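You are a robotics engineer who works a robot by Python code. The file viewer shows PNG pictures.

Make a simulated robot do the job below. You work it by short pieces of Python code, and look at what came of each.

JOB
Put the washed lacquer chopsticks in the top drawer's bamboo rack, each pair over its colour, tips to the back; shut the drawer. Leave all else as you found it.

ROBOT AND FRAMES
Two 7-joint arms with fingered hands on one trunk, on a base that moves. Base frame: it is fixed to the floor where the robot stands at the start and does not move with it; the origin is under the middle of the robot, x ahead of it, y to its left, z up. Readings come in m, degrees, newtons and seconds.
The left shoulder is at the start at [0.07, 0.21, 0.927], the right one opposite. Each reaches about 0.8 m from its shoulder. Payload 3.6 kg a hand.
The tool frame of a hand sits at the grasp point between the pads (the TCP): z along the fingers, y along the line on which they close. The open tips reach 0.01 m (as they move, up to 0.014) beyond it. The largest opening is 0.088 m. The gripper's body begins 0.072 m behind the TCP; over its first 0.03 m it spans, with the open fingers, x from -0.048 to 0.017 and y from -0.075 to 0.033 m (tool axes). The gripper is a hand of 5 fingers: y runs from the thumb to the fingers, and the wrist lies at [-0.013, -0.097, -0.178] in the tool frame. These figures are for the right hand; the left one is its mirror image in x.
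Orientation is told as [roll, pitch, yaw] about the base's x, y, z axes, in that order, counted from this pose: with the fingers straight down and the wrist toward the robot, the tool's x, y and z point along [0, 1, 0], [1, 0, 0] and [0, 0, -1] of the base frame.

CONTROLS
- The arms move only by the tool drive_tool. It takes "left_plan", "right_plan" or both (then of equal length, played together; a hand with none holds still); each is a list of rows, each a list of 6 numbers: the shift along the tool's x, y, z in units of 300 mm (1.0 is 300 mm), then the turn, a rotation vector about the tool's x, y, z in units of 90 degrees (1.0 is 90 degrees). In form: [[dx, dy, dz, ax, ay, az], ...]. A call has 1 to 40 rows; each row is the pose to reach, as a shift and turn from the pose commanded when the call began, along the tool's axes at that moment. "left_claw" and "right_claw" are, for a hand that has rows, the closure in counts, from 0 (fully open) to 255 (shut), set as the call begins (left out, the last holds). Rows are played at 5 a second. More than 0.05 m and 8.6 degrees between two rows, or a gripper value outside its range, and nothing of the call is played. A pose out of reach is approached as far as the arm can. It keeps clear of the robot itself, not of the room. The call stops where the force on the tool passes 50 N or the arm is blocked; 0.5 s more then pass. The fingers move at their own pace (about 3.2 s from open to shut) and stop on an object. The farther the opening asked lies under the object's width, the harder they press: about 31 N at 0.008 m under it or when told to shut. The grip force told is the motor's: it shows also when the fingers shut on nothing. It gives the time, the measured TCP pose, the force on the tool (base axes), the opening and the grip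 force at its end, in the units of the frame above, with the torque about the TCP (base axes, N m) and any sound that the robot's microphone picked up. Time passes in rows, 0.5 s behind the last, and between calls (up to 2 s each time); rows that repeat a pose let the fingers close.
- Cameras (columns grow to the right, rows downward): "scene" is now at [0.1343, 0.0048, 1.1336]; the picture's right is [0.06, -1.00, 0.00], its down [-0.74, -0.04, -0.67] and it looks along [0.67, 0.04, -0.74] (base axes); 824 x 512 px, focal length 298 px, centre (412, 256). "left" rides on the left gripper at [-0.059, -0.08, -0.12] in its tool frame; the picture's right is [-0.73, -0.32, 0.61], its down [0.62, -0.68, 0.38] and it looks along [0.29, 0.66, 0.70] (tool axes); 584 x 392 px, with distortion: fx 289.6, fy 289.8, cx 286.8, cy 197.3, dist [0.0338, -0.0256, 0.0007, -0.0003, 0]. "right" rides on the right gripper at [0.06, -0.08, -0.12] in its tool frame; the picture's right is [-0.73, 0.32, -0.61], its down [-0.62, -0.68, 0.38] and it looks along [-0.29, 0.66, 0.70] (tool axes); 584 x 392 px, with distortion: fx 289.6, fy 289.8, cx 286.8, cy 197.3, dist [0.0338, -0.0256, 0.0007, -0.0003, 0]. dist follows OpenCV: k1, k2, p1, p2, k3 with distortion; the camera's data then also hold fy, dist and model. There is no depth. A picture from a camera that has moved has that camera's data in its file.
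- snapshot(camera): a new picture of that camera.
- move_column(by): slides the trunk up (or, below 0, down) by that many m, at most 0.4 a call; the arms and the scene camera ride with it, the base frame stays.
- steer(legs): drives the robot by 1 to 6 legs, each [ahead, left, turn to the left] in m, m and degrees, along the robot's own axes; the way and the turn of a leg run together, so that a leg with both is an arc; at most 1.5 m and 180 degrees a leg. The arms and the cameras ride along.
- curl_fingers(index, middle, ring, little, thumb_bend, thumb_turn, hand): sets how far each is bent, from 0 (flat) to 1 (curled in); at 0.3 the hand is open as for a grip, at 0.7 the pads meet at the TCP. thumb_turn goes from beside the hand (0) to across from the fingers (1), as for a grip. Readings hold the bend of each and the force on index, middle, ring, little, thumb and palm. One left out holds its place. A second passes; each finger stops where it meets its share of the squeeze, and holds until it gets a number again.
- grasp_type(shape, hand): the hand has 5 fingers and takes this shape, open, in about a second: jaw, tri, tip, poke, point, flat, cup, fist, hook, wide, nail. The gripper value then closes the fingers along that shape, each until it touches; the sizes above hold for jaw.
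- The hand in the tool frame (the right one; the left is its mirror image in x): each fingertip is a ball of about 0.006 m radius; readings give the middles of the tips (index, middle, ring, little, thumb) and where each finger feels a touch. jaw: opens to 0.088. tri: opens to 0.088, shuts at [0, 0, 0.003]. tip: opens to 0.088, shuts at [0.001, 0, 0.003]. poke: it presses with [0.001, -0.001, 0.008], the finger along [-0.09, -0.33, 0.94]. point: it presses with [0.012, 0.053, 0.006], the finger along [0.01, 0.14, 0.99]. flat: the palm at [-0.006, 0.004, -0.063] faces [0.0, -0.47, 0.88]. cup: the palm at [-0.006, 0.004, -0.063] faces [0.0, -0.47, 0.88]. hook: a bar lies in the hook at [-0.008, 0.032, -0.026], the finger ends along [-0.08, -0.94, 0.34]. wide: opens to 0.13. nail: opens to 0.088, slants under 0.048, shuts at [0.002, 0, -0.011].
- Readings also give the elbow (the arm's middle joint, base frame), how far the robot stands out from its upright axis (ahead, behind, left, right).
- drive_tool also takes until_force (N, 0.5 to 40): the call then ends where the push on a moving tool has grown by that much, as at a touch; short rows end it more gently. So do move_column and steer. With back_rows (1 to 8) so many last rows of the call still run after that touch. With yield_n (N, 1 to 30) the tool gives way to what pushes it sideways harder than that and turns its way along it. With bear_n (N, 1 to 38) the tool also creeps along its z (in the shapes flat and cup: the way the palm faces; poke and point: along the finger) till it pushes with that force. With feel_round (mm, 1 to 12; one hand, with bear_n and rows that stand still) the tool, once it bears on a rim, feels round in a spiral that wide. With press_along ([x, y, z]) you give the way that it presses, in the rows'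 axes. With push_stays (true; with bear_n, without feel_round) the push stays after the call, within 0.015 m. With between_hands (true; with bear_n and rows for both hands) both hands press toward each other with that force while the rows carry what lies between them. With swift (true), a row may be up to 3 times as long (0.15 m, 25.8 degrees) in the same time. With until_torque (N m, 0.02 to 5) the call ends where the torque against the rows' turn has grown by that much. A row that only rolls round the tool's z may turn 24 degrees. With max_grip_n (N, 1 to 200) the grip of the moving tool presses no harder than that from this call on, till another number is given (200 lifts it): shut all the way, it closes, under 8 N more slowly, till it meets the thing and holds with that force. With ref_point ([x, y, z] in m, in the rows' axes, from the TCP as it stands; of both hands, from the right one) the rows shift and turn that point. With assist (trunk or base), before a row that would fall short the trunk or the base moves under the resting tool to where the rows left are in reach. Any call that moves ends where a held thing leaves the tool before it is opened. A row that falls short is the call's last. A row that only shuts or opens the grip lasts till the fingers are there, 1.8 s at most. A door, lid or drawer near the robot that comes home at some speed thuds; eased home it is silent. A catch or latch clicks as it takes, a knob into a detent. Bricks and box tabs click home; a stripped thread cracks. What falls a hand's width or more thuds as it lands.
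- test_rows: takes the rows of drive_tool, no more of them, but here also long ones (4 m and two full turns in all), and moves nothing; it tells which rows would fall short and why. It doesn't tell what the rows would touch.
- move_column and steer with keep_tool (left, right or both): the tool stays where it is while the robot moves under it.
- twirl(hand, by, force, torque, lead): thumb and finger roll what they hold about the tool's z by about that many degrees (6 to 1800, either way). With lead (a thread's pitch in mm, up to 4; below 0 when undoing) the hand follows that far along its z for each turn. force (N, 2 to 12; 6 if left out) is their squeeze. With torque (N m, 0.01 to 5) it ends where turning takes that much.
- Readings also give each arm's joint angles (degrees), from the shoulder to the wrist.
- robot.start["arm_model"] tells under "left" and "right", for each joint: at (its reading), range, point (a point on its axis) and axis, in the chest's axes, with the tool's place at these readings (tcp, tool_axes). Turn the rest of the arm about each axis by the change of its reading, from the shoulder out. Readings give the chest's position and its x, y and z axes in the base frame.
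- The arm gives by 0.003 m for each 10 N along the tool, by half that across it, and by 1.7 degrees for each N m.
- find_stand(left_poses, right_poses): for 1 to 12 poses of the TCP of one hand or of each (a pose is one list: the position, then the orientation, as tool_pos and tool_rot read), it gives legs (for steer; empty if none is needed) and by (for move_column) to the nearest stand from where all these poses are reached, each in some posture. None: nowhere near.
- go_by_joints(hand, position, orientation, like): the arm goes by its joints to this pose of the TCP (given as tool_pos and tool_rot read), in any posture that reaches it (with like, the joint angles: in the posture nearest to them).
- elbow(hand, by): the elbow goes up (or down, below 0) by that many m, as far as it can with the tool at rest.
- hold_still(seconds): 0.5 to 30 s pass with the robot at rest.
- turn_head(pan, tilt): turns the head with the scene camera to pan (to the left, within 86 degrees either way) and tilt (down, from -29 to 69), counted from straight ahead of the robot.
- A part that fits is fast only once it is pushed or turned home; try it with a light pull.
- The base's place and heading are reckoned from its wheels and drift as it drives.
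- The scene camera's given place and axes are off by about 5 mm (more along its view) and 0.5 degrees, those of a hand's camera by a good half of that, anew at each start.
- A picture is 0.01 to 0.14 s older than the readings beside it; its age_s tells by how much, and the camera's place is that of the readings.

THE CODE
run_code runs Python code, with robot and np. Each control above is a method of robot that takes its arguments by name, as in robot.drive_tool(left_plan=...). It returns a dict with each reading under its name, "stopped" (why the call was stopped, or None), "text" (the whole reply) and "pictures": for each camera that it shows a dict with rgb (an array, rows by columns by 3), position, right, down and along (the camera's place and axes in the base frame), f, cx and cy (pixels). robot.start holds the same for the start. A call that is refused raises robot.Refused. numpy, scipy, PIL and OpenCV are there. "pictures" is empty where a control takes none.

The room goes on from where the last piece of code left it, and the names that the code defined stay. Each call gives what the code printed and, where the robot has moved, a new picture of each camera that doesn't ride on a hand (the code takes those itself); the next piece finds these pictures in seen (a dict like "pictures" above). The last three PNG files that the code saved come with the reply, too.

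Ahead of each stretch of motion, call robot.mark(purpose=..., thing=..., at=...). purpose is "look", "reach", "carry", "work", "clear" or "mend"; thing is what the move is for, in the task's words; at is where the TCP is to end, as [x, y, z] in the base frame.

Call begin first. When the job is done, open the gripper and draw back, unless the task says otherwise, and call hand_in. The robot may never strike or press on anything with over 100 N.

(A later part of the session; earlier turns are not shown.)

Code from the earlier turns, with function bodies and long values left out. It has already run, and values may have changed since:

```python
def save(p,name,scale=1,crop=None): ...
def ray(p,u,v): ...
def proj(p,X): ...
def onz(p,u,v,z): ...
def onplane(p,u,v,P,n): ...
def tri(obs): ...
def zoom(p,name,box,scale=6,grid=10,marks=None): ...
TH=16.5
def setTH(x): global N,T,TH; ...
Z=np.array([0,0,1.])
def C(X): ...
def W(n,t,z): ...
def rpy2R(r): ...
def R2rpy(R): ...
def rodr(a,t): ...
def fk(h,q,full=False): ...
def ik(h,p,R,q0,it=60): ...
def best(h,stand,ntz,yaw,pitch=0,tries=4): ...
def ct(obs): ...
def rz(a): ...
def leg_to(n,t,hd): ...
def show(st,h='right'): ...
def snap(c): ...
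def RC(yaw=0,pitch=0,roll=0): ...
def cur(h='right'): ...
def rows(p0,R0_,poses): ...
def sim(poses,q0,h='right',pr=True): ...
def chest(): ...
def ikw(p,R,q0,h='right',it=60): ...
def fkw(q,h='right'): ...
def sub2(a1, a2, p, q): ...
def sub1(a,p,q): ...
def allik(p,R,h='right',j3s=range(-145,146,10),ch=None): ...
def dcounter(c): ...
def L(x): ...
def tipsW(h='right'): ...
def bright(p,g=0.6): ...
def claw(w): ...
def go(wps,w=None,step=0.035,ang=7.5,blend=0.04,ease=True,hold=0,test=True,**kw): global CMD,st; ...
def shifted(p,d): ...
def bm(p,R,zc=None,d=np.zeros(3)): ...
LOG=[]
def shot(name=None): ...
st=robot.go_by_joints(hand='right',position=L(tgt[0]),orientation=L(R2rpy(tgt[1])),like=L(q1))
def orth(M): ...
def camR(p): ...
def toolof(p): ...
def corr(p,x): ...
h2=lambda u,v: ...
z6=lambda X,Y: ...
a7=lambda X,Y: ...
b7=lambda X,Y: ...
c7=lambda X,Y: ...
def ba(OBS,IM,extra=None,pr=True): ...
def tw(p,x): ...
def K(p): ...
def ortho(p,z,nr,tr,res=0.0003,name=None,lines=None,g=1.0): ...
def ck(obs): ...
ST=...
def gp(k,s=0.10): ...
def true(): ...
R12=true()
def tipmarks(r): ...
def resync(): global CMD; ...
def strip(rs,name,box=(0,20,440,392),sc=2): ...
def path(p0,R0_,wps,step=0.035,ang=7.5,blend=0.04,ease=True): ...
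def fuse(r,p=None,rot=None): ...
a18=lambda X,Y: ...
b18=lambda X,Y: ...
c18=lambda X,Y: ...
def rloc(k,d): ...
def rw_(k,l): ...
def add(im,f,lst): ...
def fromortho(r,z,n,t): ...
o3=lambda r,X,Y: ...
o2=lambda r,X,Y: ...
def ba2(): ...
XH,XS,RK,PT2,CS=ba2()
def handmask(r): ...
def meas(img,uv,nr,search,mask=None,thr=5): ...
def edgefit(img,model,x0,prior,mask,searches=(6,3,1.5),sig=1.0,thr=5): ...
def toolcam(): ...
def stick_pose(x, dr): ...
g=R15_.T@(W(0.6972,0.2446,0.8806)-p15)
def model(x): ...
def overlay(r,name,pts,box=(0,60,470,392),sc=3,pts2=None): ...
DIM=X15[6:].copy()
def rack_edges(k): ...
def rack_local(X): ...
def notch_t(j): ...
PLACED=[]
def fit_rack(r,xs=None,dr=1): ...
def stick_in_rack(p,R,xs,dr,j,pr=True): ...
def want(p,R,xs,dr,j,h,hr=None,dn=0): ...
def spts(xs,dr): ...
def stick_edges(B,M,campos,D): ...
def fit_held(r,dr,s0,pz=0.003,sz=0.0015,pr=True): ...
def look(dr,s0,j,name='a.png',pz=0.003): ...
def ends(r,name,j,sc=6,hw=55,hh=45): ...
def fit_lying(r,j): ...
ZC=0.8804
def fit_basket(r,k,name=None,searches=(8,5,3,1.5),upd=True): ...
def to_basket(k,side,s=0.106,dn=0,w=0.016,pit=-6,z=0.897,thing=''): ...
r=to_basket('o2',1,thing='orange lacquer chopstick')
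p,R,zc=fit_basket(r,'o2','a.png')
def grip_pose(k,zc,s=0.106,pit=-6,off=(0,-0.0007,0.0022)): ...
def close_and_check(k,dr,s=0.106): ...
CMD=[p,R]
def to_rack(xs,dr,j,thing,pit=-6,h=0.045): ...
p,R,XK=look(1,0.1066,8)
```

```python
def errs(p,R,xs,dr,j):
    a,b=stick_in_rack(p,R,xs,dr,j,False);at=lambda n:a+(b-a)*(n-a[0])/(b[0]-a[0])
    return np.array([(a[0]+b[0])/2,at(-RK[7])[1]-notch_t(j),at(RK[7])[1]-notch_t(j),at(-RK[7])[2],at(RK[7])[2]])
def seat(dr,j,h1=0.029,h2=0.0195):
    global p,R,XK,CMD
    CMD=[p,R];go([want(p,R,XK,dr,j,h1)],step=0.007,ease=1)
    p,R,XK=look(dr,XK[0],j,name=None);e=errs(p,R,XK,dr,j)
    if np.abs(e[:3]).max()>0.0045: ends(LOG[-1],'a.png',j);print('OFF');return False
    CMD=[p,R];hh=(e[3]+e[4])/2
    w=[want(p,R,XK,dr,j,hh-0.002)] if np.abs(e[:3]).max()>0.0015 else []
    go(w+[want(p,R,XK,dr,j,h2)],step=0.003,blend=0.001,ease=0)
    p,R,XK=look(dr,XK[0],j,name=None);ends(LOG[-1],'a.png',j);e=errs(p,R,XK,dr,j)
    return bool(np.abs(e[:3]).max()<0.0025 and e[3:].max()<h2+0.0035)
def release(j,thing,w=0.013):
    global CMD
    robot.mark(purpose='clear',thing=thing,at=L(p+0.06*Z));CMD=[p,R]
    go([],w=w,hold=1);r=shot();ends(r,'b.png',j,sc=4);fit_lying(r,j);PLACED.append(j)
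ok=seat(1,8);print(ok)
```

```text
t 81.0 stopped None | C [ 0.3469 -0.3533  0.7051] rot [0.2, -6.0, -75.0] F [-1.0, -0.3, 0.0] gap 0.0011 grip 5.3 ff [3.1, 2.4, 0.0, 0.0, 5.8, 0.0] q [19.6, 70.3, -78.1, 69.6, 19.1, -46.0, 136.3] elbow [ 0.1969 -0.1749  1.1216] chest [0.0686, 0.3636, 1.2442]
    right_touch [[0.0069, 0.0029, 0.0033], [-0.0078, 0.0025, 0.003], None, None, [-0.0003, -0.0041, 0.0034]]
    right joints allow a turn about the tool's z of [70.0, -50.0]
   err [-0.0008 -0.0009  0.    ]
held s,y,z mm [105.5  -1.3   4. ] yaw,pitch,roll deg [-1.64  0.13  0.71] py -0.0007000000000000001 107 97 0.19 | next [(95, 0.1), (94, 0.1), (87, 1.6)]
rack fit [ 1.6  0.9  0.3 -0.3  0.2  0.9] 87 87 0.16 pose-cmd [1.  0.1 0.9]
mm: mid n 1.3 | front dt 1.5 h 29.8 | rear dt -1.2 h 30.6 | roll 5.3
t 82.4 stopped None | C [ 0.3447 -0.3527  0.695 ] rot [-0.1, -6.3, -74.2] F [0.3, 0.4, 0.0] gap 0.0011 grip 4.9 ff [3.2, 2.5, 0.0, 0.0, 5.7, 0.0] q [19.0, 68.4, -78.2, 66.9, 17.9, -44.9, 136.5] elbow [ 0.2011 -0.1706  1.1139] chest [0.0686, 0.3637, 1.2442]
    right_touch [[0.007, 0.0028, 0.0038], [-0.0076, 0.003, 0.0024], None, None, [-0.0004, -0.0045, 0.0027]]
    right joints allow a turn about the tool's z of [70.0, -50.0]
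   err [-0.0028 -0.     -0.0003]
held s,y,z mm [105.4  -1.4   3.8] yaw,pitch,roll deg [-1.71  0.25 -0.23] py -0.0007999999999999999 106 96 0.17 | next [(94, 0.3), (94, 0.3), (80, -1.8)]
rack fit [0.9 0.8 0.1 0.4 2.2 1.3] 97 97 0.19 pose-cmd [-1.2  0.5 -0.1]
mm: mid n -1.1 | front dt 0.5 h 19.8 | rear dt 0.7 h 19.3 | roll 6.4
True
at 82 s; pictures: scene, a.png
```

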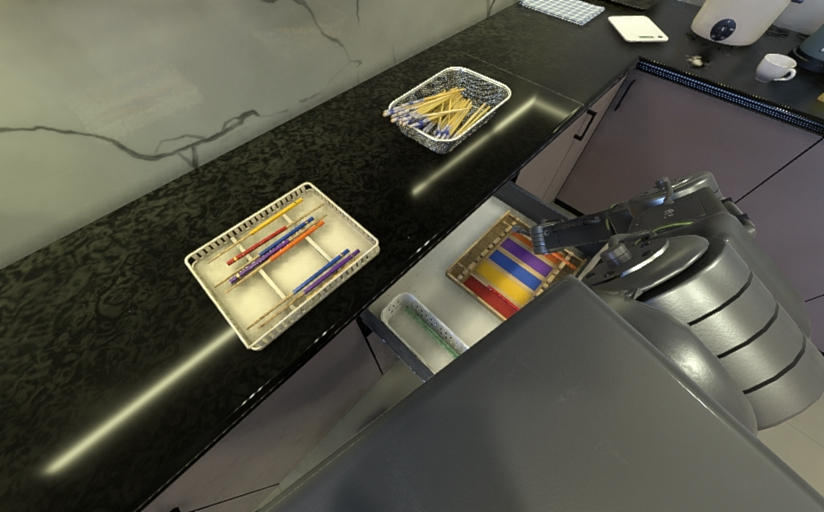

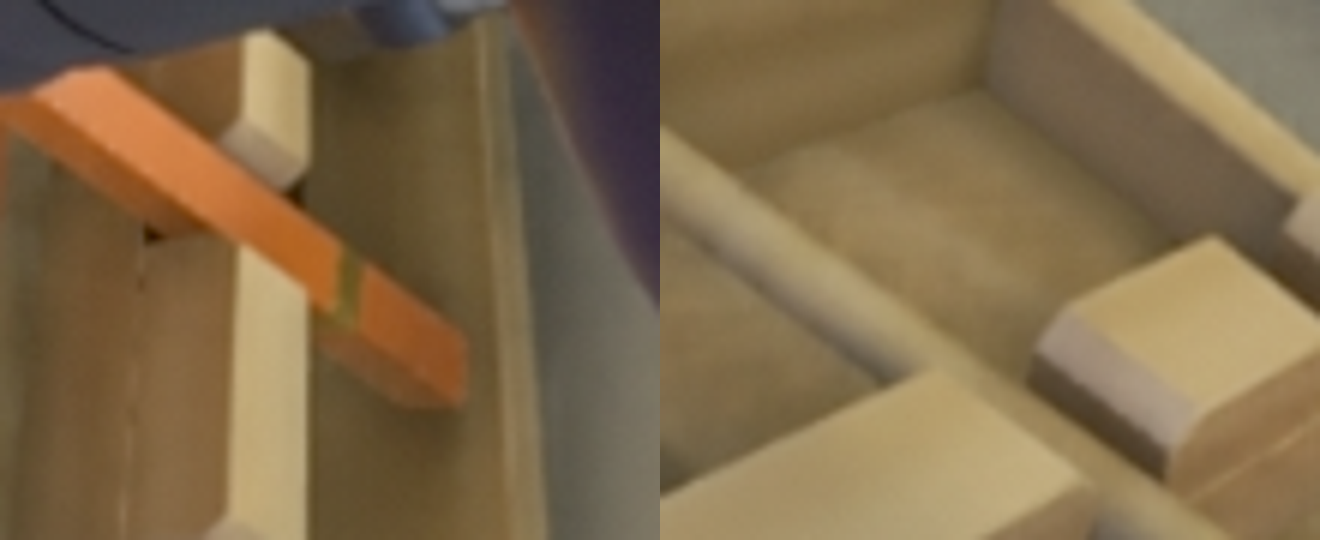

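```python
release(8,'orange lacquer chopstick',w=0.016)
r=to_basket('b2',-1,dn=0.006,pit=0,z=0.903,w=None,thing='blue lacquer chopstick')
p,R,zc=fit_basket(r,'b2','a.png');fit_basket(r,'p2');fit_basket(r,'y2');print(st['right_fingertips']);print(gp('b2',.106),gp('p2',.12),gp('y2',.115))
```

```text
t 84.1 stopped None | C [ 0.3446 -0.3525  0.6949] rot [-0.1, -6.2, -74.2] F [0.2, -0.5, 0.1] gap 0.0164 grip 0.1 ff [0.0, 0.1, 0.0, 0.1, 0.0, 0.1] q [19.0, 68.4, -78.2, 66.9, 17.9, -44.9, 136.5] elbow [ 0.2011 -0.1706  1.1139] chest [0.0685, 0.3637, 1.2442]
    left_mean force [-0.02, -0.19, 0.07]
    right_mean force [-0.32, -0.1, -0.11]
    right joints allow a turn about the tool's z of [70.0, -50.0]
   err [-0.0017 -0.0003 -0.0003]
lying mm: mid n, dt front, h front, dt rear, h rear [-1.6  0.2 18.  -0.  17.4] 101 88 0.19
t 90.1 stopped None | C [0.6367 0.2172 0.903 ] rot [-0.1, 0.0, 17.2] F [-0.3, -0.6, 0.1] gap 0.0164 grip 0.1 ff [0.1, 0.0, 0.0, 0.0, 0.0, 0.0] q [70.5, 29.4, -99.1, 111.7, 29.3, -72.8, 84.3] elbow [ 0.4381 -0.0632  1.1457] chest [0.0703, 0.3649, 1.2448]
    right joints allow a turn about the tool's z of [120.0, -50.0]
   err [ 0.0003  0.0006 -0.    ]
b2 moved by (mm, mrad) [ 0.3  0.3 -1.   1.  -0.8] 119 97 0.17
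p2 moved by (mm, mrad) [ 0.8  0.6 -1.5  0.6 -0.7] 121 106 0.18
y2 moved by (mm, mrad) [ 0.7  0.4  3.8 -0.1  0.2] 86 63 0.19
[[0.008, 0.0149, 0.0045], [-0.0081, 0.0142, 0.0035], [-0.0209, -0.0059, -0.0458], [-0.0313, -0.0064, -0.0521], [-0.0005, -0.0147, 0.0018]]
(np.float64(0.6307245523619572), np.float64(0.21689299752128738), np.float64(0.14268272393392242)) (np.float64(0.615064856010304), np.float64(0.21554883694759427), np.float64(-0.47840753683288184)) (np.float64(0.5976895685140915), np.float64(0.21543204364386614), np.float64(0.29716140603755686))
at 90 s; pictures: scene, b.png, a.png
```

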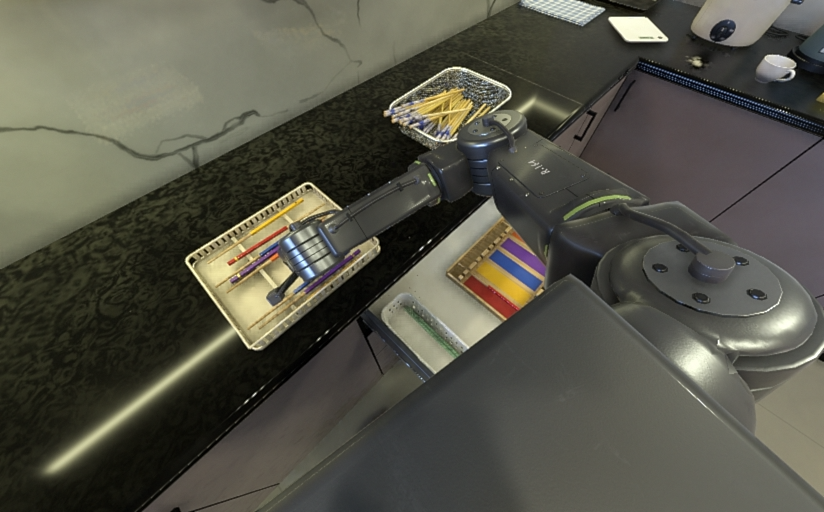

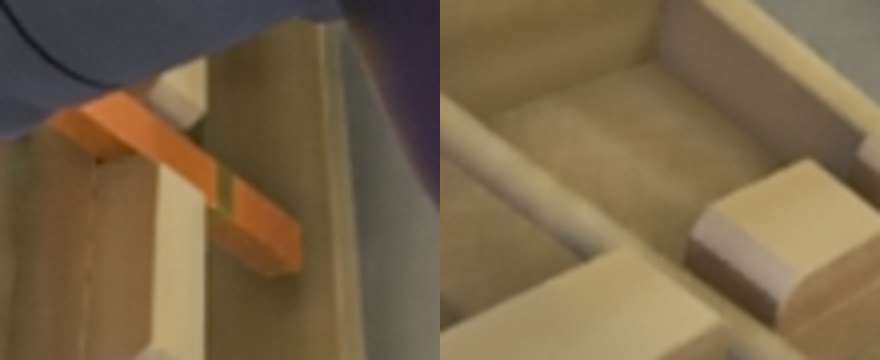

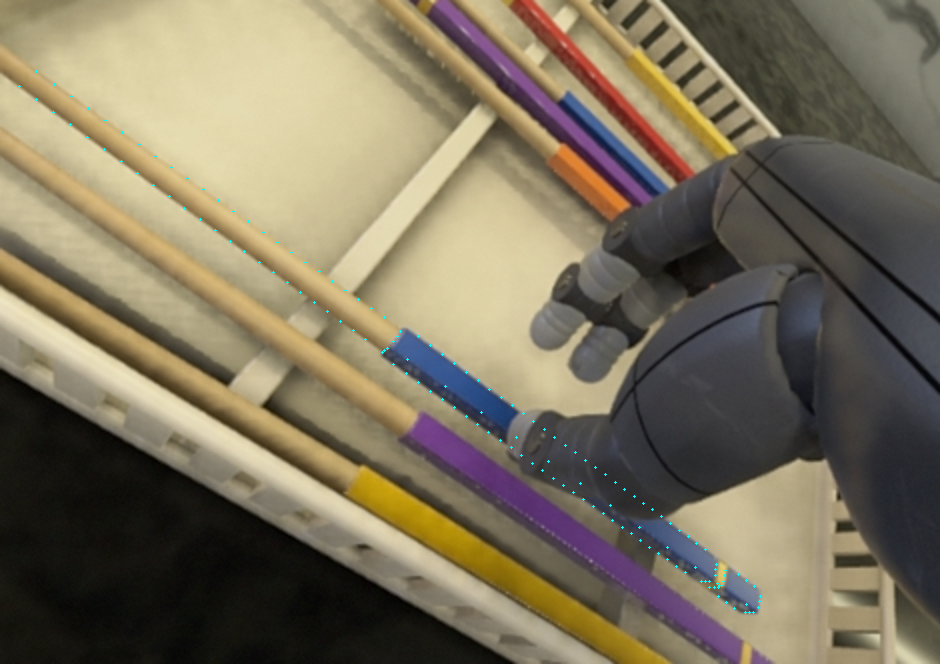

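```python
CMD=[p,R];n,t,y=gp('b2',.106)
go([(W(0.6375,t,0.891),RC(y)),(W(0.648,t,0.8895),RC(y))],step=0.004,blend=0.001,ease=0)
r=shot();ST['b2']=tuple((a[0]+0.009,a[1]) for a in ST['b2'])
p,R,zc=fit_basket(r,'b2','a.png');fit_basket(r,'p2');print(gp('b2',.106),gp('p2',.12),C(p))
```

```text
t 91.8 stopped None | C [0.6488 0.2146 0.89  ] rot [0.2, -0.3, 17.3] F [1.2, 0.7, -0.1] gap 0.0139 grip 0.1 ff [0.1, 0.0, 0.0, 0.0, 0.1, 0.0] q [69.2, 28.6, -99.1, 107.8, 28.3, -69.8, 83.3] elbow [ 0.4392 -0.0596  1.1379] chest [0.0703, 0.3649, 1.2448]
    right joints allow a turn about the tool's z of [110.0, -50.0]
   err [ 0.0008 -0.0023  0.0005]
b2 moved by (mm, mrad) [ 1.6 -0.6 13.7  0.3 -0.5] 48 25 0.52
p2 moved by (mm, mrad) [-0.1 -0.2 -0.4  0.8  0.5] 100 96 0.25
(np.float64(0.6412333037329517), np.float64(0.21627001982614238), np.float64(0.9295119545363124)) (np.float64(0.6149415608680834), np.float64(0.21539785053730764), np.float64(-0.5016208281478678)) [0.6485 0.2148 0.8904]
at 92 s; pictures: scene, a.png
```

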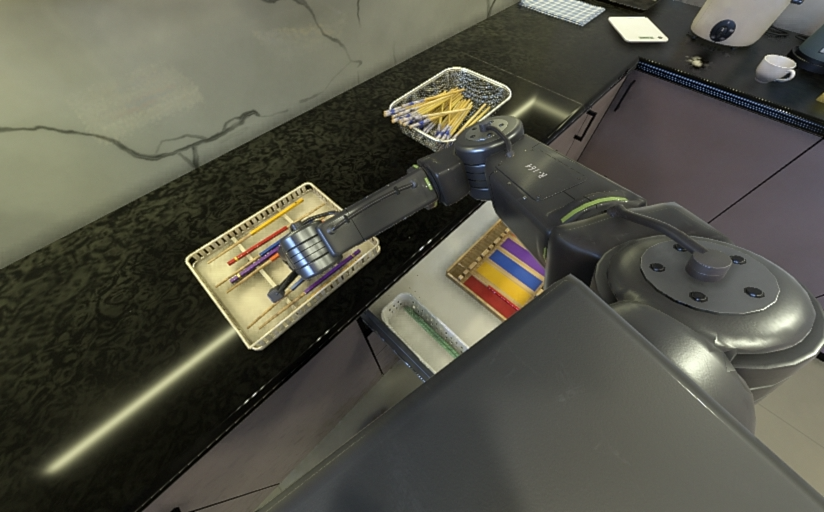

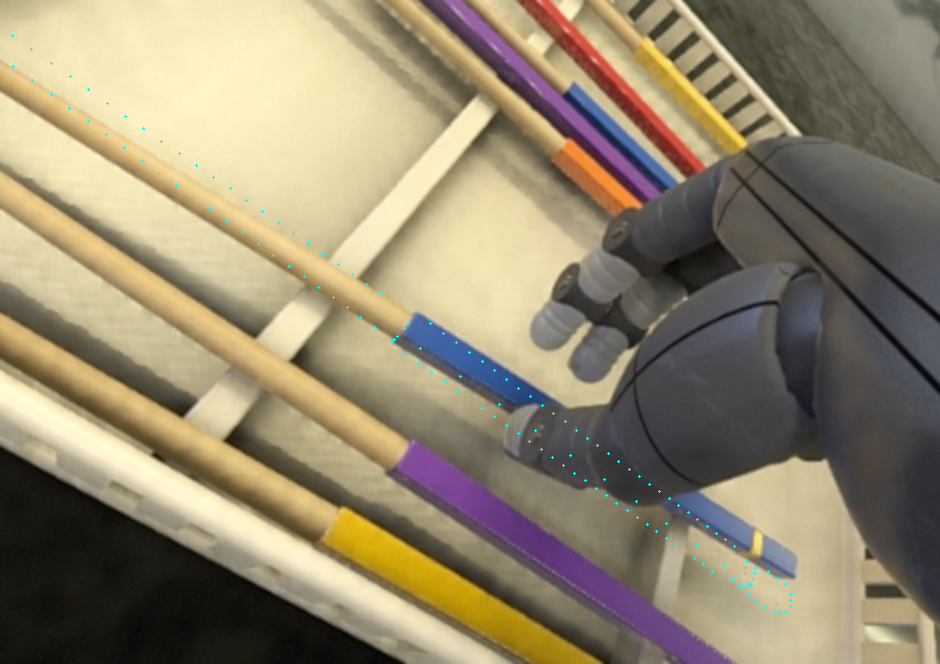

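```python
def fit_basket(r,k,name=None,searches=(8,5,3,1.5),upd=True,dns=(-0.002,0,0.002),das=(0,)):
    p,R=toolof(fuse(r));tc=toolcam();a,b=map(np.array,ST[k]);ang=np.arctan2(b[1]-a[1],b[0]-a[0])
    def pose(x):
        d=W(np.cos(x[2]),np.sin(x[2]),x[4]);d/=np.linalg.norm(d);l=np.cross(Z,d);l/=np.linalg.norm(l);return W(x[0],x[1],x[3])-d*0.1,np.array([d,l,np.cross(d,l)]).T
    def model(x):
        A,B=stick_edges(*pose(x),p+R@tc['position'],DIM);return proj(tc,(A-p)@R),proj(tc,(B-p)@R)
    x0=np.array([a[0]+0.1*np.cos(ang),a[1]+0.1*np.sin(ang),ang,ZC,0]);res=[];m=handmask(r)
    for dn in dns:
      for da in das:
        x,inf=edgefit(r['rgb'],model,x0+[dn,0,np.radians(da),0,0],lambda x:(x-x0)/[0.02,0.01,0.3,0.0008,0.003],m,searches);res.append((inf['inl']-10*inf['med'],x,inf))
    _,x,inf=max(res,key=lambda a:a[0]);B,M=pose(x)
    if upd: ST[k]=(tuple(C(B)[:2]),tuple(C(B+M[:,0]*0.144)[:2]))
    print(k,'moved by (mm, mrad)',((x-x0)*1e3).round(1),inf['n'],inf['inl'],inf['med'],'grip point',np.array(gp(k,.106)))
    if name: overlay(r,name,model(x)[0],sc=2)
    global FITQ;FITQ=inf['inl']
    return p,R,x[3]
WIDE=dict(dns=(-0.006,-0.002,0.002,0.006),das=(-8,-6,-4,-2,0,2,4,6,8))
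p,R,zc=fit_basket(r,'b2',**WIDE)
assert FITQ>80
CMD=[p,R];g=grip_pose('b2',zc,pit=-2,off=(0,-0.0007,0.0018));print(C(g[0]))
go([(g[0]*0.7+p*0.3+0.003*Z,g[1]),g],step=0.005,ang=3,blend=0.001,ease=0)
XK=close_and_check('b2',1)
overlay(LOG[-1],'a.png',spts(XK,1),sc=2)
```

```text
b2 moved by (mm, mrad) [ 3.   0.3 70.4  1.5 -1.8] 103 80 0.26 grip point [0.6438 0.2166 4.962 ]
Traceback (most recent call last):
  File "code53", line 20, in <module>
    assert FITQ>80
           ^^^^^^^
AssertionError
at 92 s; pictures: none, as the robot has not moved
```

```python
CMD=[p,R];g=grip_pose('b2',ZC+0.0006,pit=-2,off=(0,-0.0010,0.0018));print(C(g[0]))
go([(g[0]*0.7+p*0.3+0.003*Z,g[1]),g],step=0.005,ang=3,blend=0.001,ease=0)
XK=close_and_check('b2',1)
```

```text
[0.6448 0.2166 0.8828]
t 93.3 stopped None | C [0.6448 0.2159 0.8826] rot [-0.1, -1.8, 22.2] F [0.0, 0.0, 0.3] gap 0.0168 grip 0.1 ff [0.1, 0.0, 0.0, 0.1, 0.1, 0.0] q [68.3, 29.7, -100.3, 108.4, 25.1, -66.0, 80.9] elbow [ 0.4317 -0.0654  1.1369] chest [0.0704, 0.365, 1.2448]
    right joints allow a turn about the tool's z of [120.0, -50.0]
   err [ 0.     -0.0008 -0.0002]
t 94.8 stopped None | C [0.6445 0.2158 0.8825] rot [-0.1, -1.8, 22.2] F [0.3, -0.5, 0.0] gap 0.0016 grip 5.1 ff [3.3, 2.9, 0.0, 0.0, 6.2, 0.1] q [68.3, 29.7, -100.4, 108.4, 25.2, -66.0, 80.8] elbow [ 0.4324 -0.0651  1.1364] chest [0.0703, 0.3649, 1.2448]
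    left_mean force [0.03, -0.07, 0.01]
    right_mean force [-0.17, -0.04, 0.2]
    right_touch [[0.0076, 0.0009, 0.0034], [-0.0069, 0.0022, 0.0033], None, None, [-0.0001, -0.0064, 0.0033]]
    right joints allow a turn about the tool's z of [120.0, -50.0]
   err [-0.0002 -0.0009 -0.0003]
held s,y,z mm [106.2  -2.2   0.5] yaw,pitch,roll deg [-4.41  0.11 -1.63] py -0.002425 90 65 0.3 | next [(56, 2.5), (26, -0.4), (26, -3.4)]
at 95 s; pictures: scene
```

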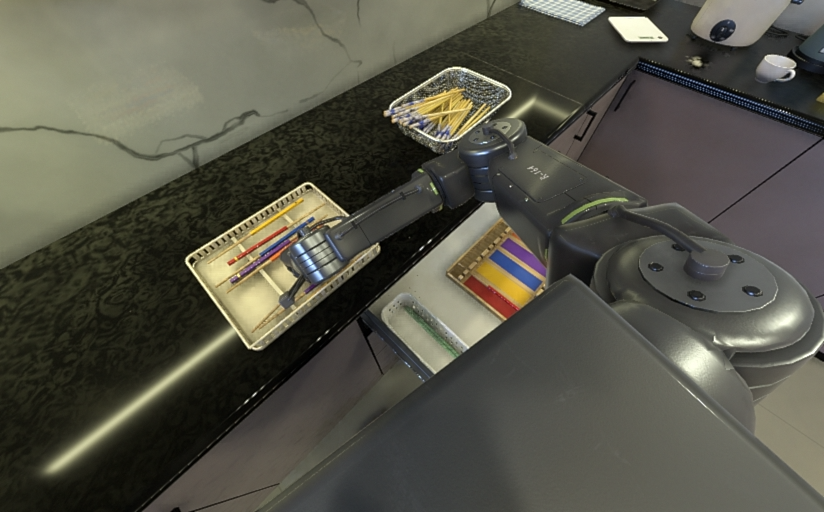

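```python
def fit_held(r,dr,s0,pz=0.003,sz=0.0015,pr=True):
    c=toolcam();m=handmask(r);tch=r['st'].get('right_touch');py=None
    if tch and all(tch[i] for i in (0,1,4)): py=((tch[0][1]+tch[1][1])/2+tch[4][1])/2
    def model(x):
        a,b=stick_edges(*stick_pose(x,dr),c['position'],DIM);return proj(c,a),proj(c,b)
    prior=lambda x:np.array([(x[2]-pz)/sz,x[4]/0.05,x[5]/0.15,(x[0]-s0)/0.005,0 if py is None else (x[1]-py)/0.0007])
    res=[]
    for pt in (-0.03,0,0.03):
        for yw in (-0.09,-0.06,-0.03,0,0.03,0.06):
          for dz in (-0.002,0.001):
            x,inf=edgefit(r['rgb'],model,[s0,py or 0,pz+dz,yw-0.67*pt,pt,0],prior,m,(6,4,2,1.2));res.append((inf['inl']-10*inf['med'],x,inf))
    res.sort(key=lambda a:-a[0]);_,x,inf=res[0]
    global FITQ;FITQ=inf['inl']
    if pr: print('held s,y,z mm',(x[:3]*1e3).round(1),'yaw,pitch,roll deg',np.degrees(x[3:]).round(2),'py',py and round(py,4),inf['n'],inf['inl'],inf['med'],'| next',[(round(a[0]),np.degrees(a[1][4]).round(1).item()) for a in res[1:4]])
    return x
XK=fit_held(LOG[-1],1,0.106)
overlay(LOG[-1],'a.png',spts(XK,1),sc=3)
```

```text
held s,y,z mm [106.3  -2.2   0.4] yaw,pitch,roll deg [-4.59  0.17  2.56] py -0.0024 102 89 0.24 | next [(86, 0.2), (84, 0.5), (82, 0.5)]
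at 95 s; pictures: a.png
```

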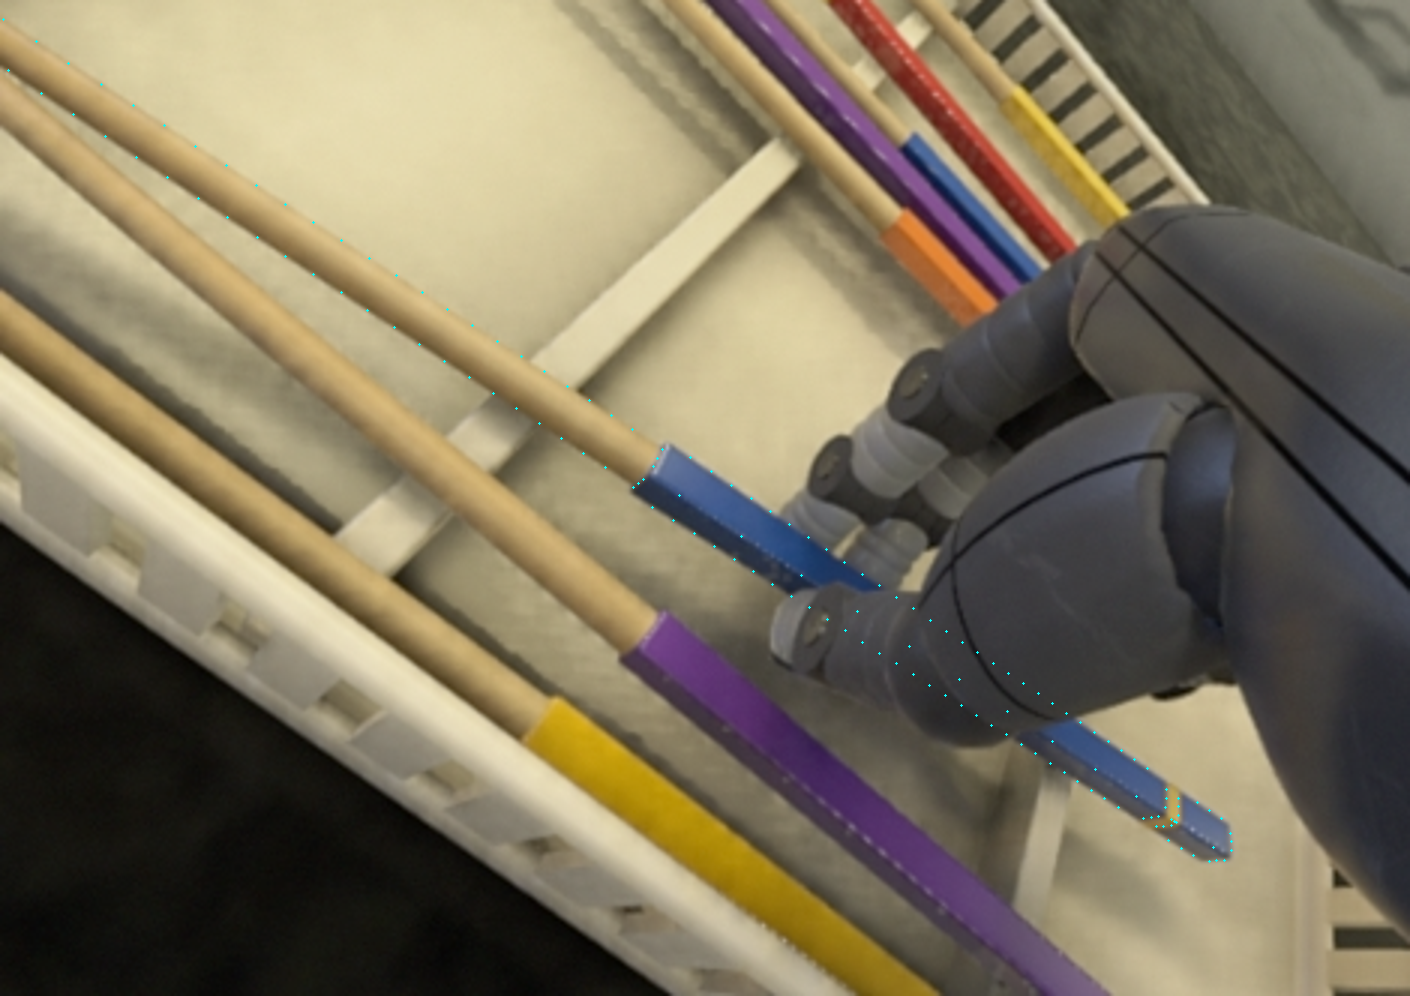

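```python
x=fit_held(R12,1,0.10,pz=0.002,sz=0.003)
x=fit_held(LOG[-1],1,0.106,pz=0.002,sz=0.003);print(st['right_fingertips'])
```

```text
held s,y,z mm [99.2  0.2  0.7] yaw,pitch,roll deg [ 0.35 -0.26  2.5 ] py 0.0007 113 101 0.18 | next [(99, -0.3), (99, -0.3), (99, -0.3)]
held s,y,z mm [106.   -2.8  -0.7] yaw,pitch,roll deg [-4.88  0.67  2.25] py -0.0024 102 95 0.19 | next [(93, 0.9), (93, 0.9), (93, 0.9)]
[[0.0079, 0.0049, 0.004], [-0.007, 0.0061, 0.0034], [-0.0211, -0.0053, -0.0494], [-0.0299, -0.0058, -0.0546], [0.0003, -0.0099, 0.0037]]
at 95 s; pictures: none, as the robot has not moved
```

```python
robot.mark(purpose='mend',thing='blue lacquer chopstick',at=L(CMD[0]+0.003*Z))
def go_open_then(tg,w,n=2):
    global st,CMD
    ps=[tuple(CMD)]*n+path(*CMD,tg,0.004,4,0.001,0)
    st=robot.drive_tool(right_plan=rows(*CMD,ps),right_claw=claw(w));CMD=list(ps[-1]);show(st)
go_open_then([(CMD[0]+0.0035*Z,CMD[1])],0.013,n=3)
XK=close_and_check('b2',1);print(st['right_fingertips'])
```

```text
t 96.8 stopped None | C [0.6449 0.2186 0.8857] rot [-0.1, -1.8, 22.2] F [-0.7, -0.1, 0.3] gap 0.0117 grip 0.0 ff [0.0, 0.0, 0.0, 0.1, 0.1, 0.1] q [68.6, 29.6, -100.1, 108.7, 25.6, -66.4, 80.7] elbow [ 0.4335 -0.0618  1.1376] chest [0.0703, 0.3649, 1.2448]
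    right joints allow a turn about the tool's z of [120.0, -50.0]
t 98.2 stopped None | C [0.645  0.2186 0.8857] rot [-0.1, -1.8, 22.2] F [0.9, 0.2, -0.1] gap 0.004 grip 4.8 ff [2.5, 2.5, 0.0, 0.0, 5.2, 0.0] q [68.6, 29.6, -100.1, 108.7, 25.6, -66.4, 80.7] elbow [ 0.4335 -0.0618  1.1376] chest [0.0703, 0.3649, 1.2448]
    left_mean force [-0.13, -0.16, 0.09]
    right_mean force [-0.12, 0.1, 0.3]
    right_touch [[0.0068, 0.0031, 0.0026], [-0.0073, 0.0032, 0.0033], None, None, [-0.0002, -0.0052, 0.0032]]
    right joints allow a turn about the tool's z of [120.0, -50.0]
   err [ 0.0002  0.002  -0.0006]
held s,y,z mm [107.2  -1.6   3.2] yaw,pitch,roll deg [-0.72  0.15  2.58] py -0.001 105 100 0.21 | next [(98, 0.2), (98, 0.2), (98, 0.2)]
[[0.0068, 0.0078, 0.0026], [-0.0064, 0.007, 0.0035], [-0.0208, -0.0062, -0.0512], [-0.0298, -0.0066, -0.0559], [-0.0002, -0.0094, 0.0025]]
at 98 s; pictures: scene
```

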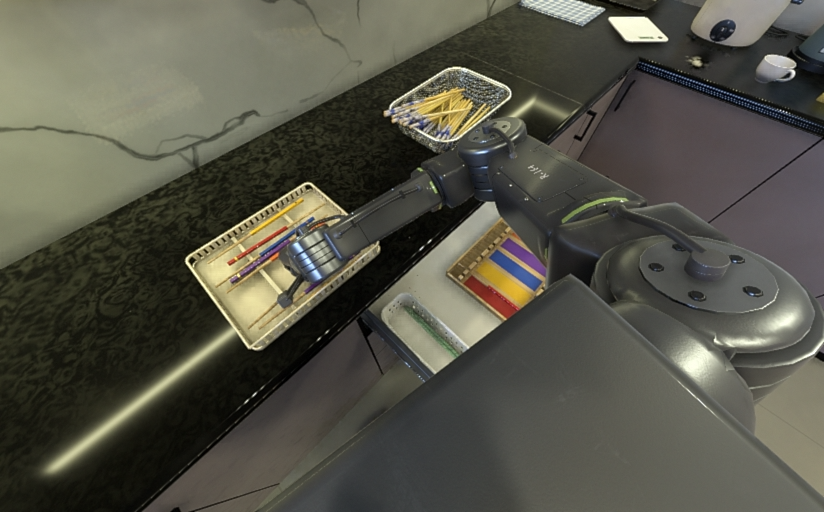

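```python
ZC=0.8818
resync()
to_rack(XK,1,4,'blue lacquer chopstick',pit=-2,h=0.042)
assert not st['stopped']
p,R,XK=look(1,XK[0],4,name=None)
assert FITQ>75
ok=seat(1,4);print(ok)
```

```text
t 105.5 stopped None | C [ 0.3477 -0.2366  0.714 ] rot [0.0, -1.7, -73.3] F [0.3, -0.2, -1.0] gap 0.0029 grip 5.3 ff [1.9, 2.9, 0.1, 0.0, 4.9, 0.1] q [50.2, 72.2, -119.9, 94.5, 18.7, -58.5, 155.7] elbow [ 0.2289 -0.1881  1.158 ] chest [0.07, 0.3625, 1.2448]
    right_touch [[0.0087, 0.0023, 0.0033], [-0.0069, 0.0026, 0.0033], None, None, [-0.0003, -0.0048, 0.0031]]
    right joints allow a turn about the tool's z of [70.0, -80.0]
   err [-0.0008 -0.0025 -0.003 ]
held s,y,z mm [107.2  -1.8   3.9] yaw,pitch,roll deg [-2.6   1.24  1.  ] py -0.0012 100 90 0.2 | next [(88, 1.2), (88, 1.2), (88, 1.2)]
rack fit [ 0.6  0.7  0.4 -1.9  0.9  1.6] 161 161 0.12 pose-cmd [ 0.  -1.6 -2. ]
mm: mid n 0.0 | front dt -3.9 h 37.9 | rear dt 2.2 h 41.3 | roll 0.7
t 106.6 stopped None | C [ 0.3481 -0.2344  0.7035] rot [-1.1, -1.8, -74.9] F [-0.7, 0.0, -0.5] gap 0.0028 grip 4.5 ff [2.1, 2.8, 0.0, 0.0, 5.0, 0.1] q [49.1, 69.6, -119.4, 91.8, 21.4, -59.1, 156.0] elbow [ 0.2386 -0.1812  1.1498] chest [0.0701, 0.3626, 1.2448]
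    right_touch [[0.0081, 0.0022, 0.0027], [-0.0073, 0.0018, 0.0028], None, None, [0.0005, -0.0048, 0.0027]]
    right joints allow a turn about the tool's z of [70.0, -80.0]
   err [-0.0004 -0.0001 -0.0012]
held s,y,z mm [107.   -2.1   3.7] yaw,pitch,roll deg [-1.54  1.35 -0.34] py -0.0014 102 91 0.22 | next [(88, 1.3), (87, 1.3), (87, 1.3)]
rack fit [ 0.6  0.7  1.  -2.7  0.8 -0.2] 173 172 0.15 pose-cmd [0.2 0.2 0. ]
mm: mid n 0.4 | front dt 1.7 h 29.1 | rear dt -1.4 h 29.5 | roll 2.3
t 107.7 stopped None | C [ 0.3456 -0.2329  0.6947] rot [-1.2, -2.0, -73.9] F [0.4, -0.9, 0.6] gap 0.0022 grip 5.4 ff [2.4, 3.8, 0.1, 0.1, 4.7, 0.0] q [47.7, 68.2, -119.4, 89.9, 20.3, -58.0, 156.7] elbow [ 0.2387 -0.1799  1.1425] chest [0.0701, 0.3624, 1.2448]
    right_touch [[0.0086, 0.0012, 0.0023], [-0.0071, 0.0031, 0.0025], None, None, [-0.0003, -0.0056, 0.0033]]
    right joints allow a turn about the tool's z of [80.0, -80.0]
   err [-0.0027  0.0016 -0.0002]
held s,y,z mm [106.9  -2.1   3.3] yaw,pitch,roll deg [-1.51  0.81 -0.06] py -0.0017 99 91 0.19 | next [(89, 0.8), (89, 0.8), (89, 0.8)]
rack fit [ 1.3  0.6  0.7 -1.5  1.6 -0.1] 175 175 0.16 pose-cmd [-0.7  1.1  0.1]
mm: mid n -0.6 | front dt 1.2 h 20.7 | rear dt 1.2 h 18.9 | roll 2.0
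True
at 108 s; pictures: scene, a.png
```

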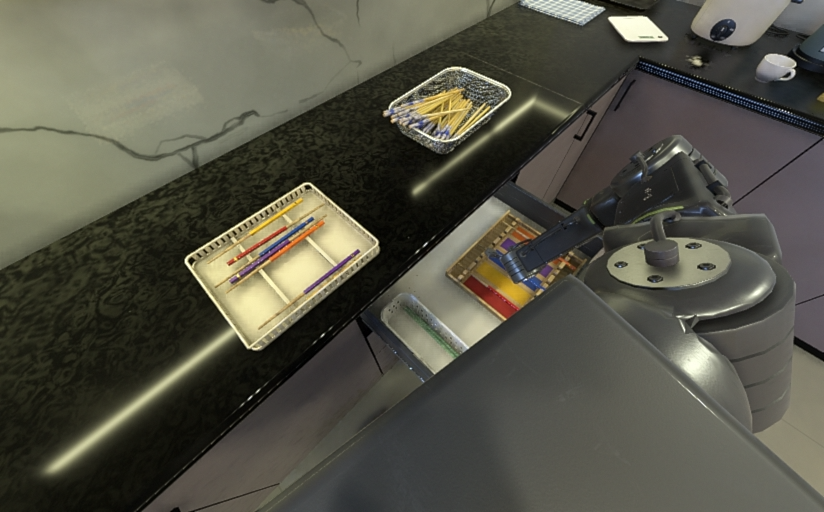

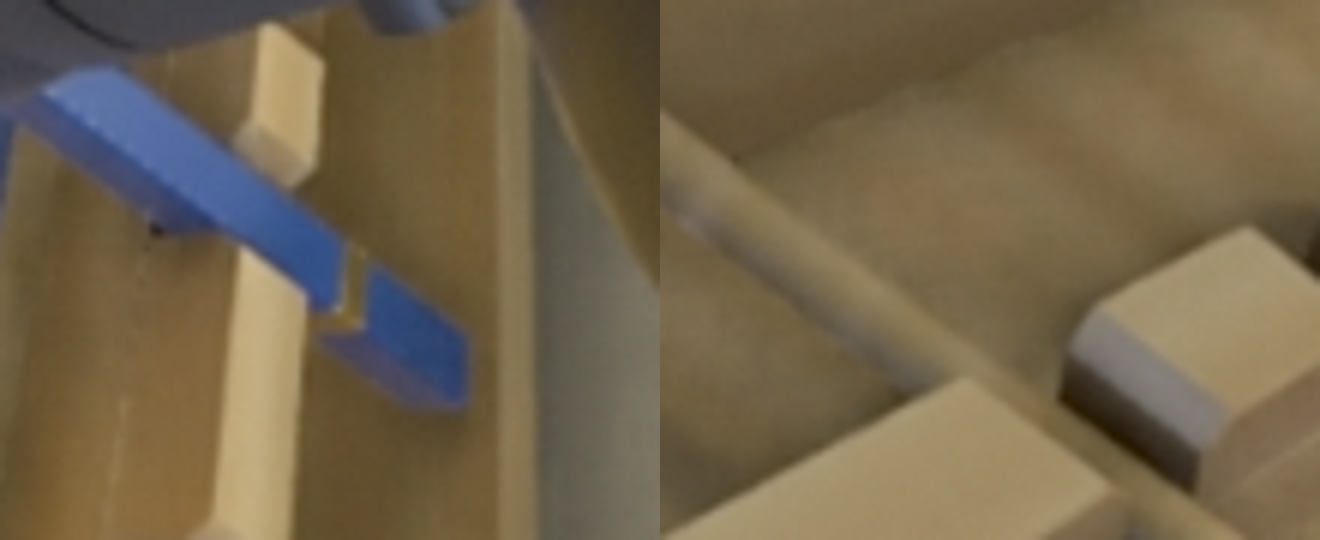

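```python
release(4,'blue lacquer chopstick',w=0.016)
TB=np.array([0,-0.0147,0.0025])
r=to_basket('p2',-1,dn=0.006,pit=6,z=0.903,w=None,s=0.112,thing='purple lacquer chopstick')
p,R,zc=fit_basket(r,'p2','a.png');q1=FITQ;fit_basket(r,'y2',upd=False);print(st['right_fingertips'])
assert q1>75
CMD=[p,R];n,t,y=gp('p2',.112);Rg=RC(y,6);top=zc+0.0035
go([(W(n-0.0085,t,top+0.0033)-Rg@TB,Rg),(W(n+0.001,t,top+0.002)-Rg@TB,Rg)],step=0.004,blend=0.001,ease=0)
r=shot();ST['p2']=tuple((a[0]+0.011,a[1]) for a in ST['p2'])
p,R,zc=fit_basket(r,'p2','a.png',**WIDE)
```

```text
t 109.6 stopped None | C [ 0.3455 -0.2324  0.6945] rot [-1.2, -1.9, -73.9] F [0.4, -0.6, -0.1] gap 0.0124 grip 0.0 ff [0.0, 0.0, 0.0, 0.1, 0.0, 0.0] q [47.7, 68.1, -119.4, 89.9, 20.3, -58.0, 156.8] elbow [ 0.2413 -0.1789  1.141 ] chest [0.07, 0.3626, 1.2448]
    left_mean force [0.2, 0.02, 0.05]
    right_mean force [0.17, -0.52, 0.29]
    right joints allow a turn about the tool's z of [80.0, -80.0]
   err [-0.002   0.0011 -0.0005]
lying mm: mid n, dt front, h front, dt rear, h rear [-0.9  0.4 17.8  0.  17.4] 95 80 0.27
t 115.6 stopped None | C [0.6205 0.2059 0.9032] rot [0.2, 5.8, 16.3] F [-0.1, -0.2, -0.5] gap 0.0124 grip 0.0 ff [0.0, 0.0, 0.0, 0.0, 0.0, 0.0] q [76.5, 30.2, -104.1, 112.6, 38.3, -70.7, 86.1] elbow [ 0.4422 -0.071   1.1702] chest [0.0702, 0.3646, 1.2445]
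    right joints allow a turn about the tool's z of [110.0, -50.0]
   err [-0.0003 -0.0015  0.0002]
p2 moved by (mm, mrad) [-0.4 -0.4  1.3  0.2  0.5] 115 99 0.21 grip point [ 0.6144  0.201  -0.4296]
y2 moved by (mm, mrad) [-0.5  0.   1.9 -0.3  0. ] 118 80 0.33 grip point [0.5977 0.2064 0.2972]
[[0.0071, 0.014, 0.0046], [-0.0078, 0.0137, 0.0039], [-0.0217, -0.0065, -0.046], [-0.03, -0.0069, -0.0518], [0.0006, -0.0142, 0.0027]]
t 117.3 stopped None | C [0.6316 0.2049 0.8895] rot [-0.3, 6.1, 16.7] F [0.1, 0.0, -0.2] gap 0.0161 grip 0.0 ff [0.0, 0.0, 0.1, 0.0, 0.0, 0.0] q [75.3, 28.9, -104.3, 108.7, 38.2, -68.7, 84.3] elbow [ 0.4468 -0.062   1.164 ] chest [0.0703, 0.3646, 1.2444]
    right joints allow a turn about the tool's z of [100.0, -50.0]
   err [ 0.0013 -0.002   0.0011]
p2 moved by (mm, mrad) [ -3.9  -0.8 -32.9   0.1   0.7] 113 99 0.18 grip point [ 0.6217  0.2002 -2.3133]
at 117 s; pictures: scene, b.png, a.png
```

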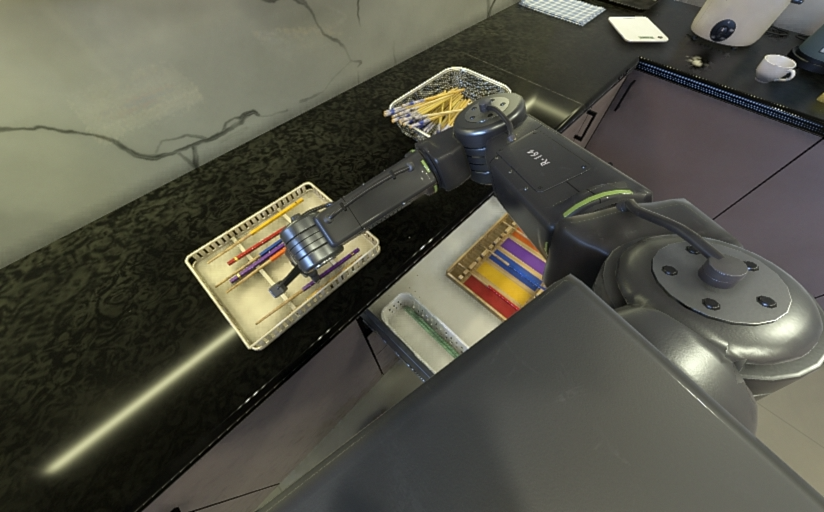

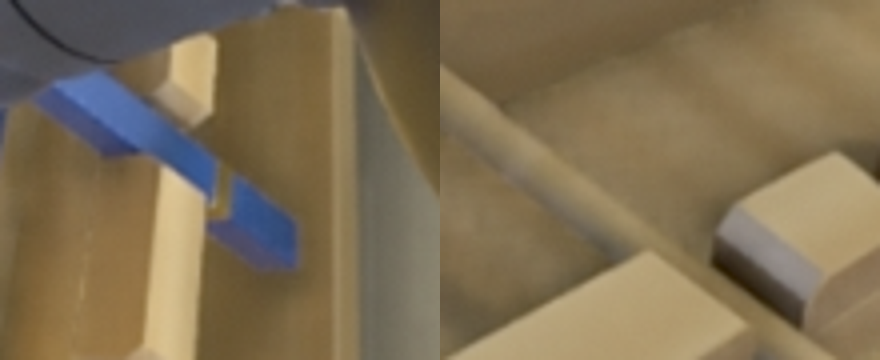

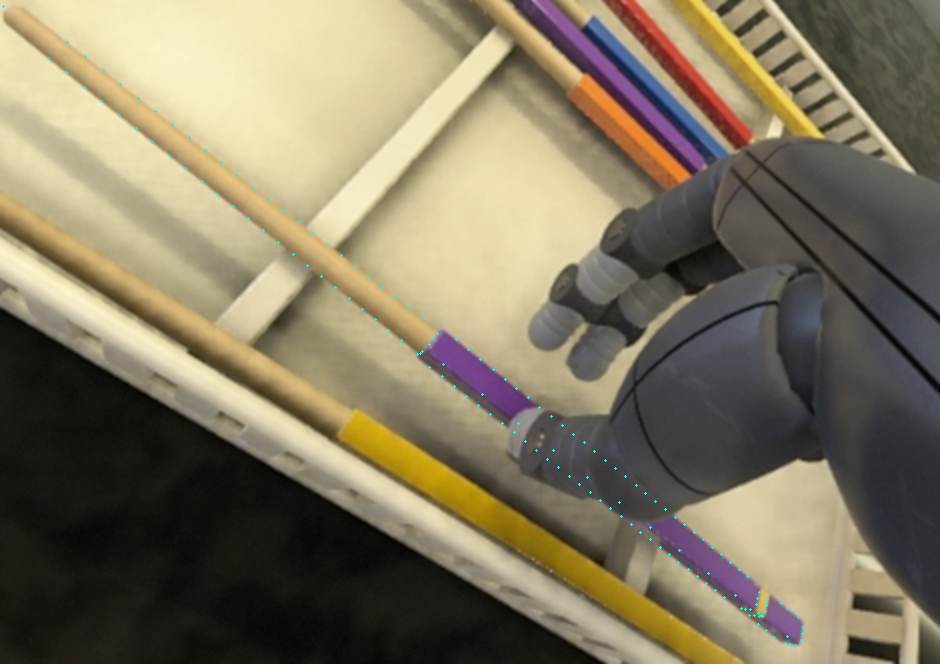

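```python
CMD=[p,R];g=grip_pose('p2',zc,pit=1,off=(0,-0.0035,0.0028));print(C(g[0]))
go([(g[0]+0.004*Z,g[1]),g],step=0.005,ang=3,blend=0.001,ease=0)
XK=close_and_check('p2',1);print(st['right_fingertips'])
```

```text
[0.6252 0.2001 0.8846]
t 118.4 stopped None | C [0.6252 0.2025 0.8834] rot [-0.1, 1.0, 15.2] F [-0.3, 0.2, -0.6] gap 0.0164 grip 0.1 ff [0.0, 0.0, 0.1, 0.0, 0.0, 0.0] q [72.9, 30.7, -105.2, 112.1, 28.8, -70.4, 89.9] elbow [ 0.4381 -0.0688  1.1569] chest [0.0703, 0.3646, 1.2445]
    right joints allow a turn about the tool's z of [120.0, -50.0]
   err [ 0.      0.0024 -0.0012]
t 119.8 stopped None | C [0.6252 0.2026 0.8835] rot [-0.1, 1.0, 15.2] F [1.0, -0.4, -0.1] gap 0.0049 grip 4.6 ff [2.1, 2.0, 0.0, 0.1, 3.9, 0.0] q [72.9, 30.7, -105.2, 112.1, 28.8, -70.4, 89.9] elbow [ 0.4381 -0.0688  1.1569] chest [0.0702, 0.3646, 1.2445]
    left_mean force [0.05, -0.14, -0.15]
    right_mean force [0.15, -0.09, 0.19]
    right_touch [[0.0065, 0.0009, 0.0031], [-0.0074, 0.0007, 0.0031], None, None, [0.0005, -0.0068, 0.0021]]
    right joints allow a turn about the tool's z of [120.0, -50.0]
   err [-0.0001  0.0025 -0.0011]
held s,y,z mm [106.5  -3.1   2.9] yaw,pitch,roll deg [-1.63  1.2   1.55] py -0.003 99 92 0.12 | next [(90, 1.2), (89, -0.1), (89, -0.1)]
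[[0.0072, 0.0048, 0.0032], [-0.0067, 0.0065, 0.0025], [-0.0207, -0.0062, -0.0499], [-0.0299, -0.0062, -0.055], [-0.0004, -0.011, 0.0024]]
at 120 s; pictures: scene
```

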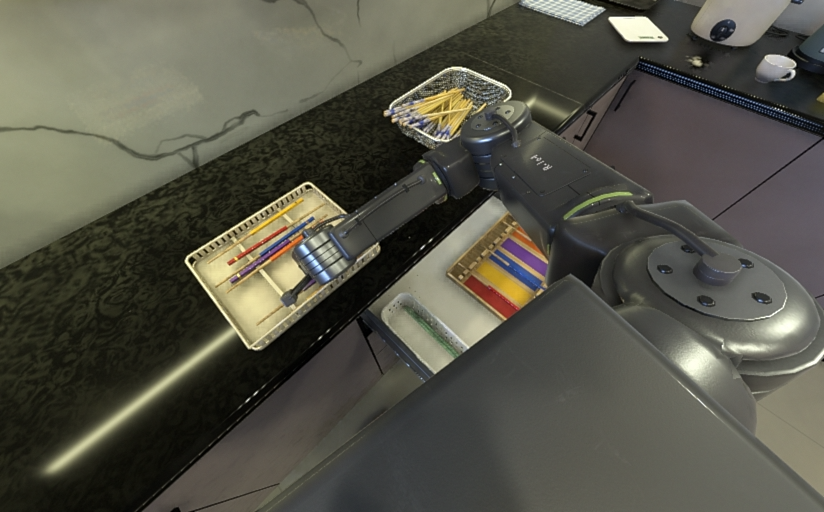

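```python
resync()
to_rack(XK,1,7,'purple lacquer chopstick',pit=-2,h=0.042)
assert not st['stopped']
p,R,XK=look(1,XK[0],7,name=None)
assert FITQ>75
ok=seat(1,7);print(ok)
```

```text
t 127.4 stopped None | C [ 0.346  -0.3185  0.715 ] rot [-0.8, -1.7, -74.2] F [0.4, 0.2, 0.1] gap 0.0045 grip 5.1 ff [1.9, 2.2, 0.0, 0.1, 4.2, 0.0] q [50.3, 72.7, -119.0, 78.9, 25.4, -44.7, 146.3] elbow [ 0.2271 -0.1831  1.1595] chest [0.0694, 0.3626, 1.2441]
    right_touch [[0.007, 0.0008, 0.0023], [-0.0073, 0.0014, 0.0034], None, None, [-0.0003, -0.0074, 0.0021]]
    right joints allow a turn about the tool's z of [90.0, -50.0]
   err [-0.0022  0.0007 -0.0017]
held s,y,z mm [106.8  -3.6   2.8] yaw,pitch,roll deg [-1.99  0.12  2.17] py -0.0032 100 93 0.18 | next [(90, 0.1), (90, 0.1), (89, 0.1)]
rack fit [0.8 0.4 0.4 0.1 2.3 1.6] 102 102 0.09 pose-cmd [-1.4  0.7 -1.8]
mm: mid n -1.6 | front dt 0.9 h 41.4 | rear dt 1.9 h 38.7 | roll -0.5
t 128.3 stopped None | C [ 0.3466 -0.32    0.7033] rot [-0.2, -1.6, -74.7] F [-0.6, 0.0, -0.3] gap 0.0038 grip 4.5 ff [2.3, 1.8, 0.1, 0.0, 4.2, 0.0] q [48.6, 70.7, -118.7, 76.0, 25.2, -43.2, 148.3] elbow [ 0.2341 -0.1821  1.1491] chest [0.0695, 0.3626, 1.2441]
    right_touch [[0.0072, 0.0011, 0.0024], [-0.0068, 0.0011, 0.0026], None, None, [0.0003, -0.0076, 0.0027]]
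    right joints allow a turn about the tool's z of [90.0, -50.0]
   err [-0.0018 -0.0003 -0.0003]
held s,y,z mm [106.6  -3.6   3.1] yaw,pitch,roll deg [-1.1  -1.39  1.62] py -0.0032 106 86 0.27 | next [(82, -1.4), (82, -1.4), (82, -1.4)]
rack fit [ 1.2  1.   1.1 -0.2  1.5  1.9] 94 94 0.09 pose-cmd [-0.6  0.4  0.9]
mm: mid n -0.4 | front dt 1.8 h 31.7 | rear dt -1.7 h 26.3 | roll -0.1
t 129.7 stopped None | C [ 0.3471 -0.3199  0.6932] rot [1.7, -1.9, -73.7] F [-0.3, 0.5, -0.3] gap 0.0038 grip 5.2 ff [2.7, 1.8, 0.0, 0.1, 4.6, 0.0] q [45.8, 69.1, -118.0, 73.5, 21.1, -41.0, 152.9] elbow [ 0.2363 -0.1799  1.143 ] chest [0.0694, 0.3626, 1.2441]
    right_touch [[0.0072, 0.0011, 0.0029], [-0.0069, 0.0014, 0.003], None, None, [0.0, -0.0063, 0.0025]]
    right joints allow a turn about the tool's z of [80.0, -50.0]
   err [-0.0011 -0.0002 -0.0012]
held s,y,z mm [106.7  -3.1   4. ] yaw,pitch,roll deg [-0.79 -2.07  0.92] py -0.0025 97 80 0.28 | next [(74, -2.1), (74, -2.1), (57, -1.7)]
rack fit [1.8 0.7 1.1 1.  1.6 1.5] 102 102 0.11 pose-cmd [ 0.6 -0.2 -0.8]
mm: mid n 0.5 | front dt -0.3 h 18.3 | rear dt -1.3 h 16.9 | roll 1.0
True
at 130 s; pictures: scene, a.png
```

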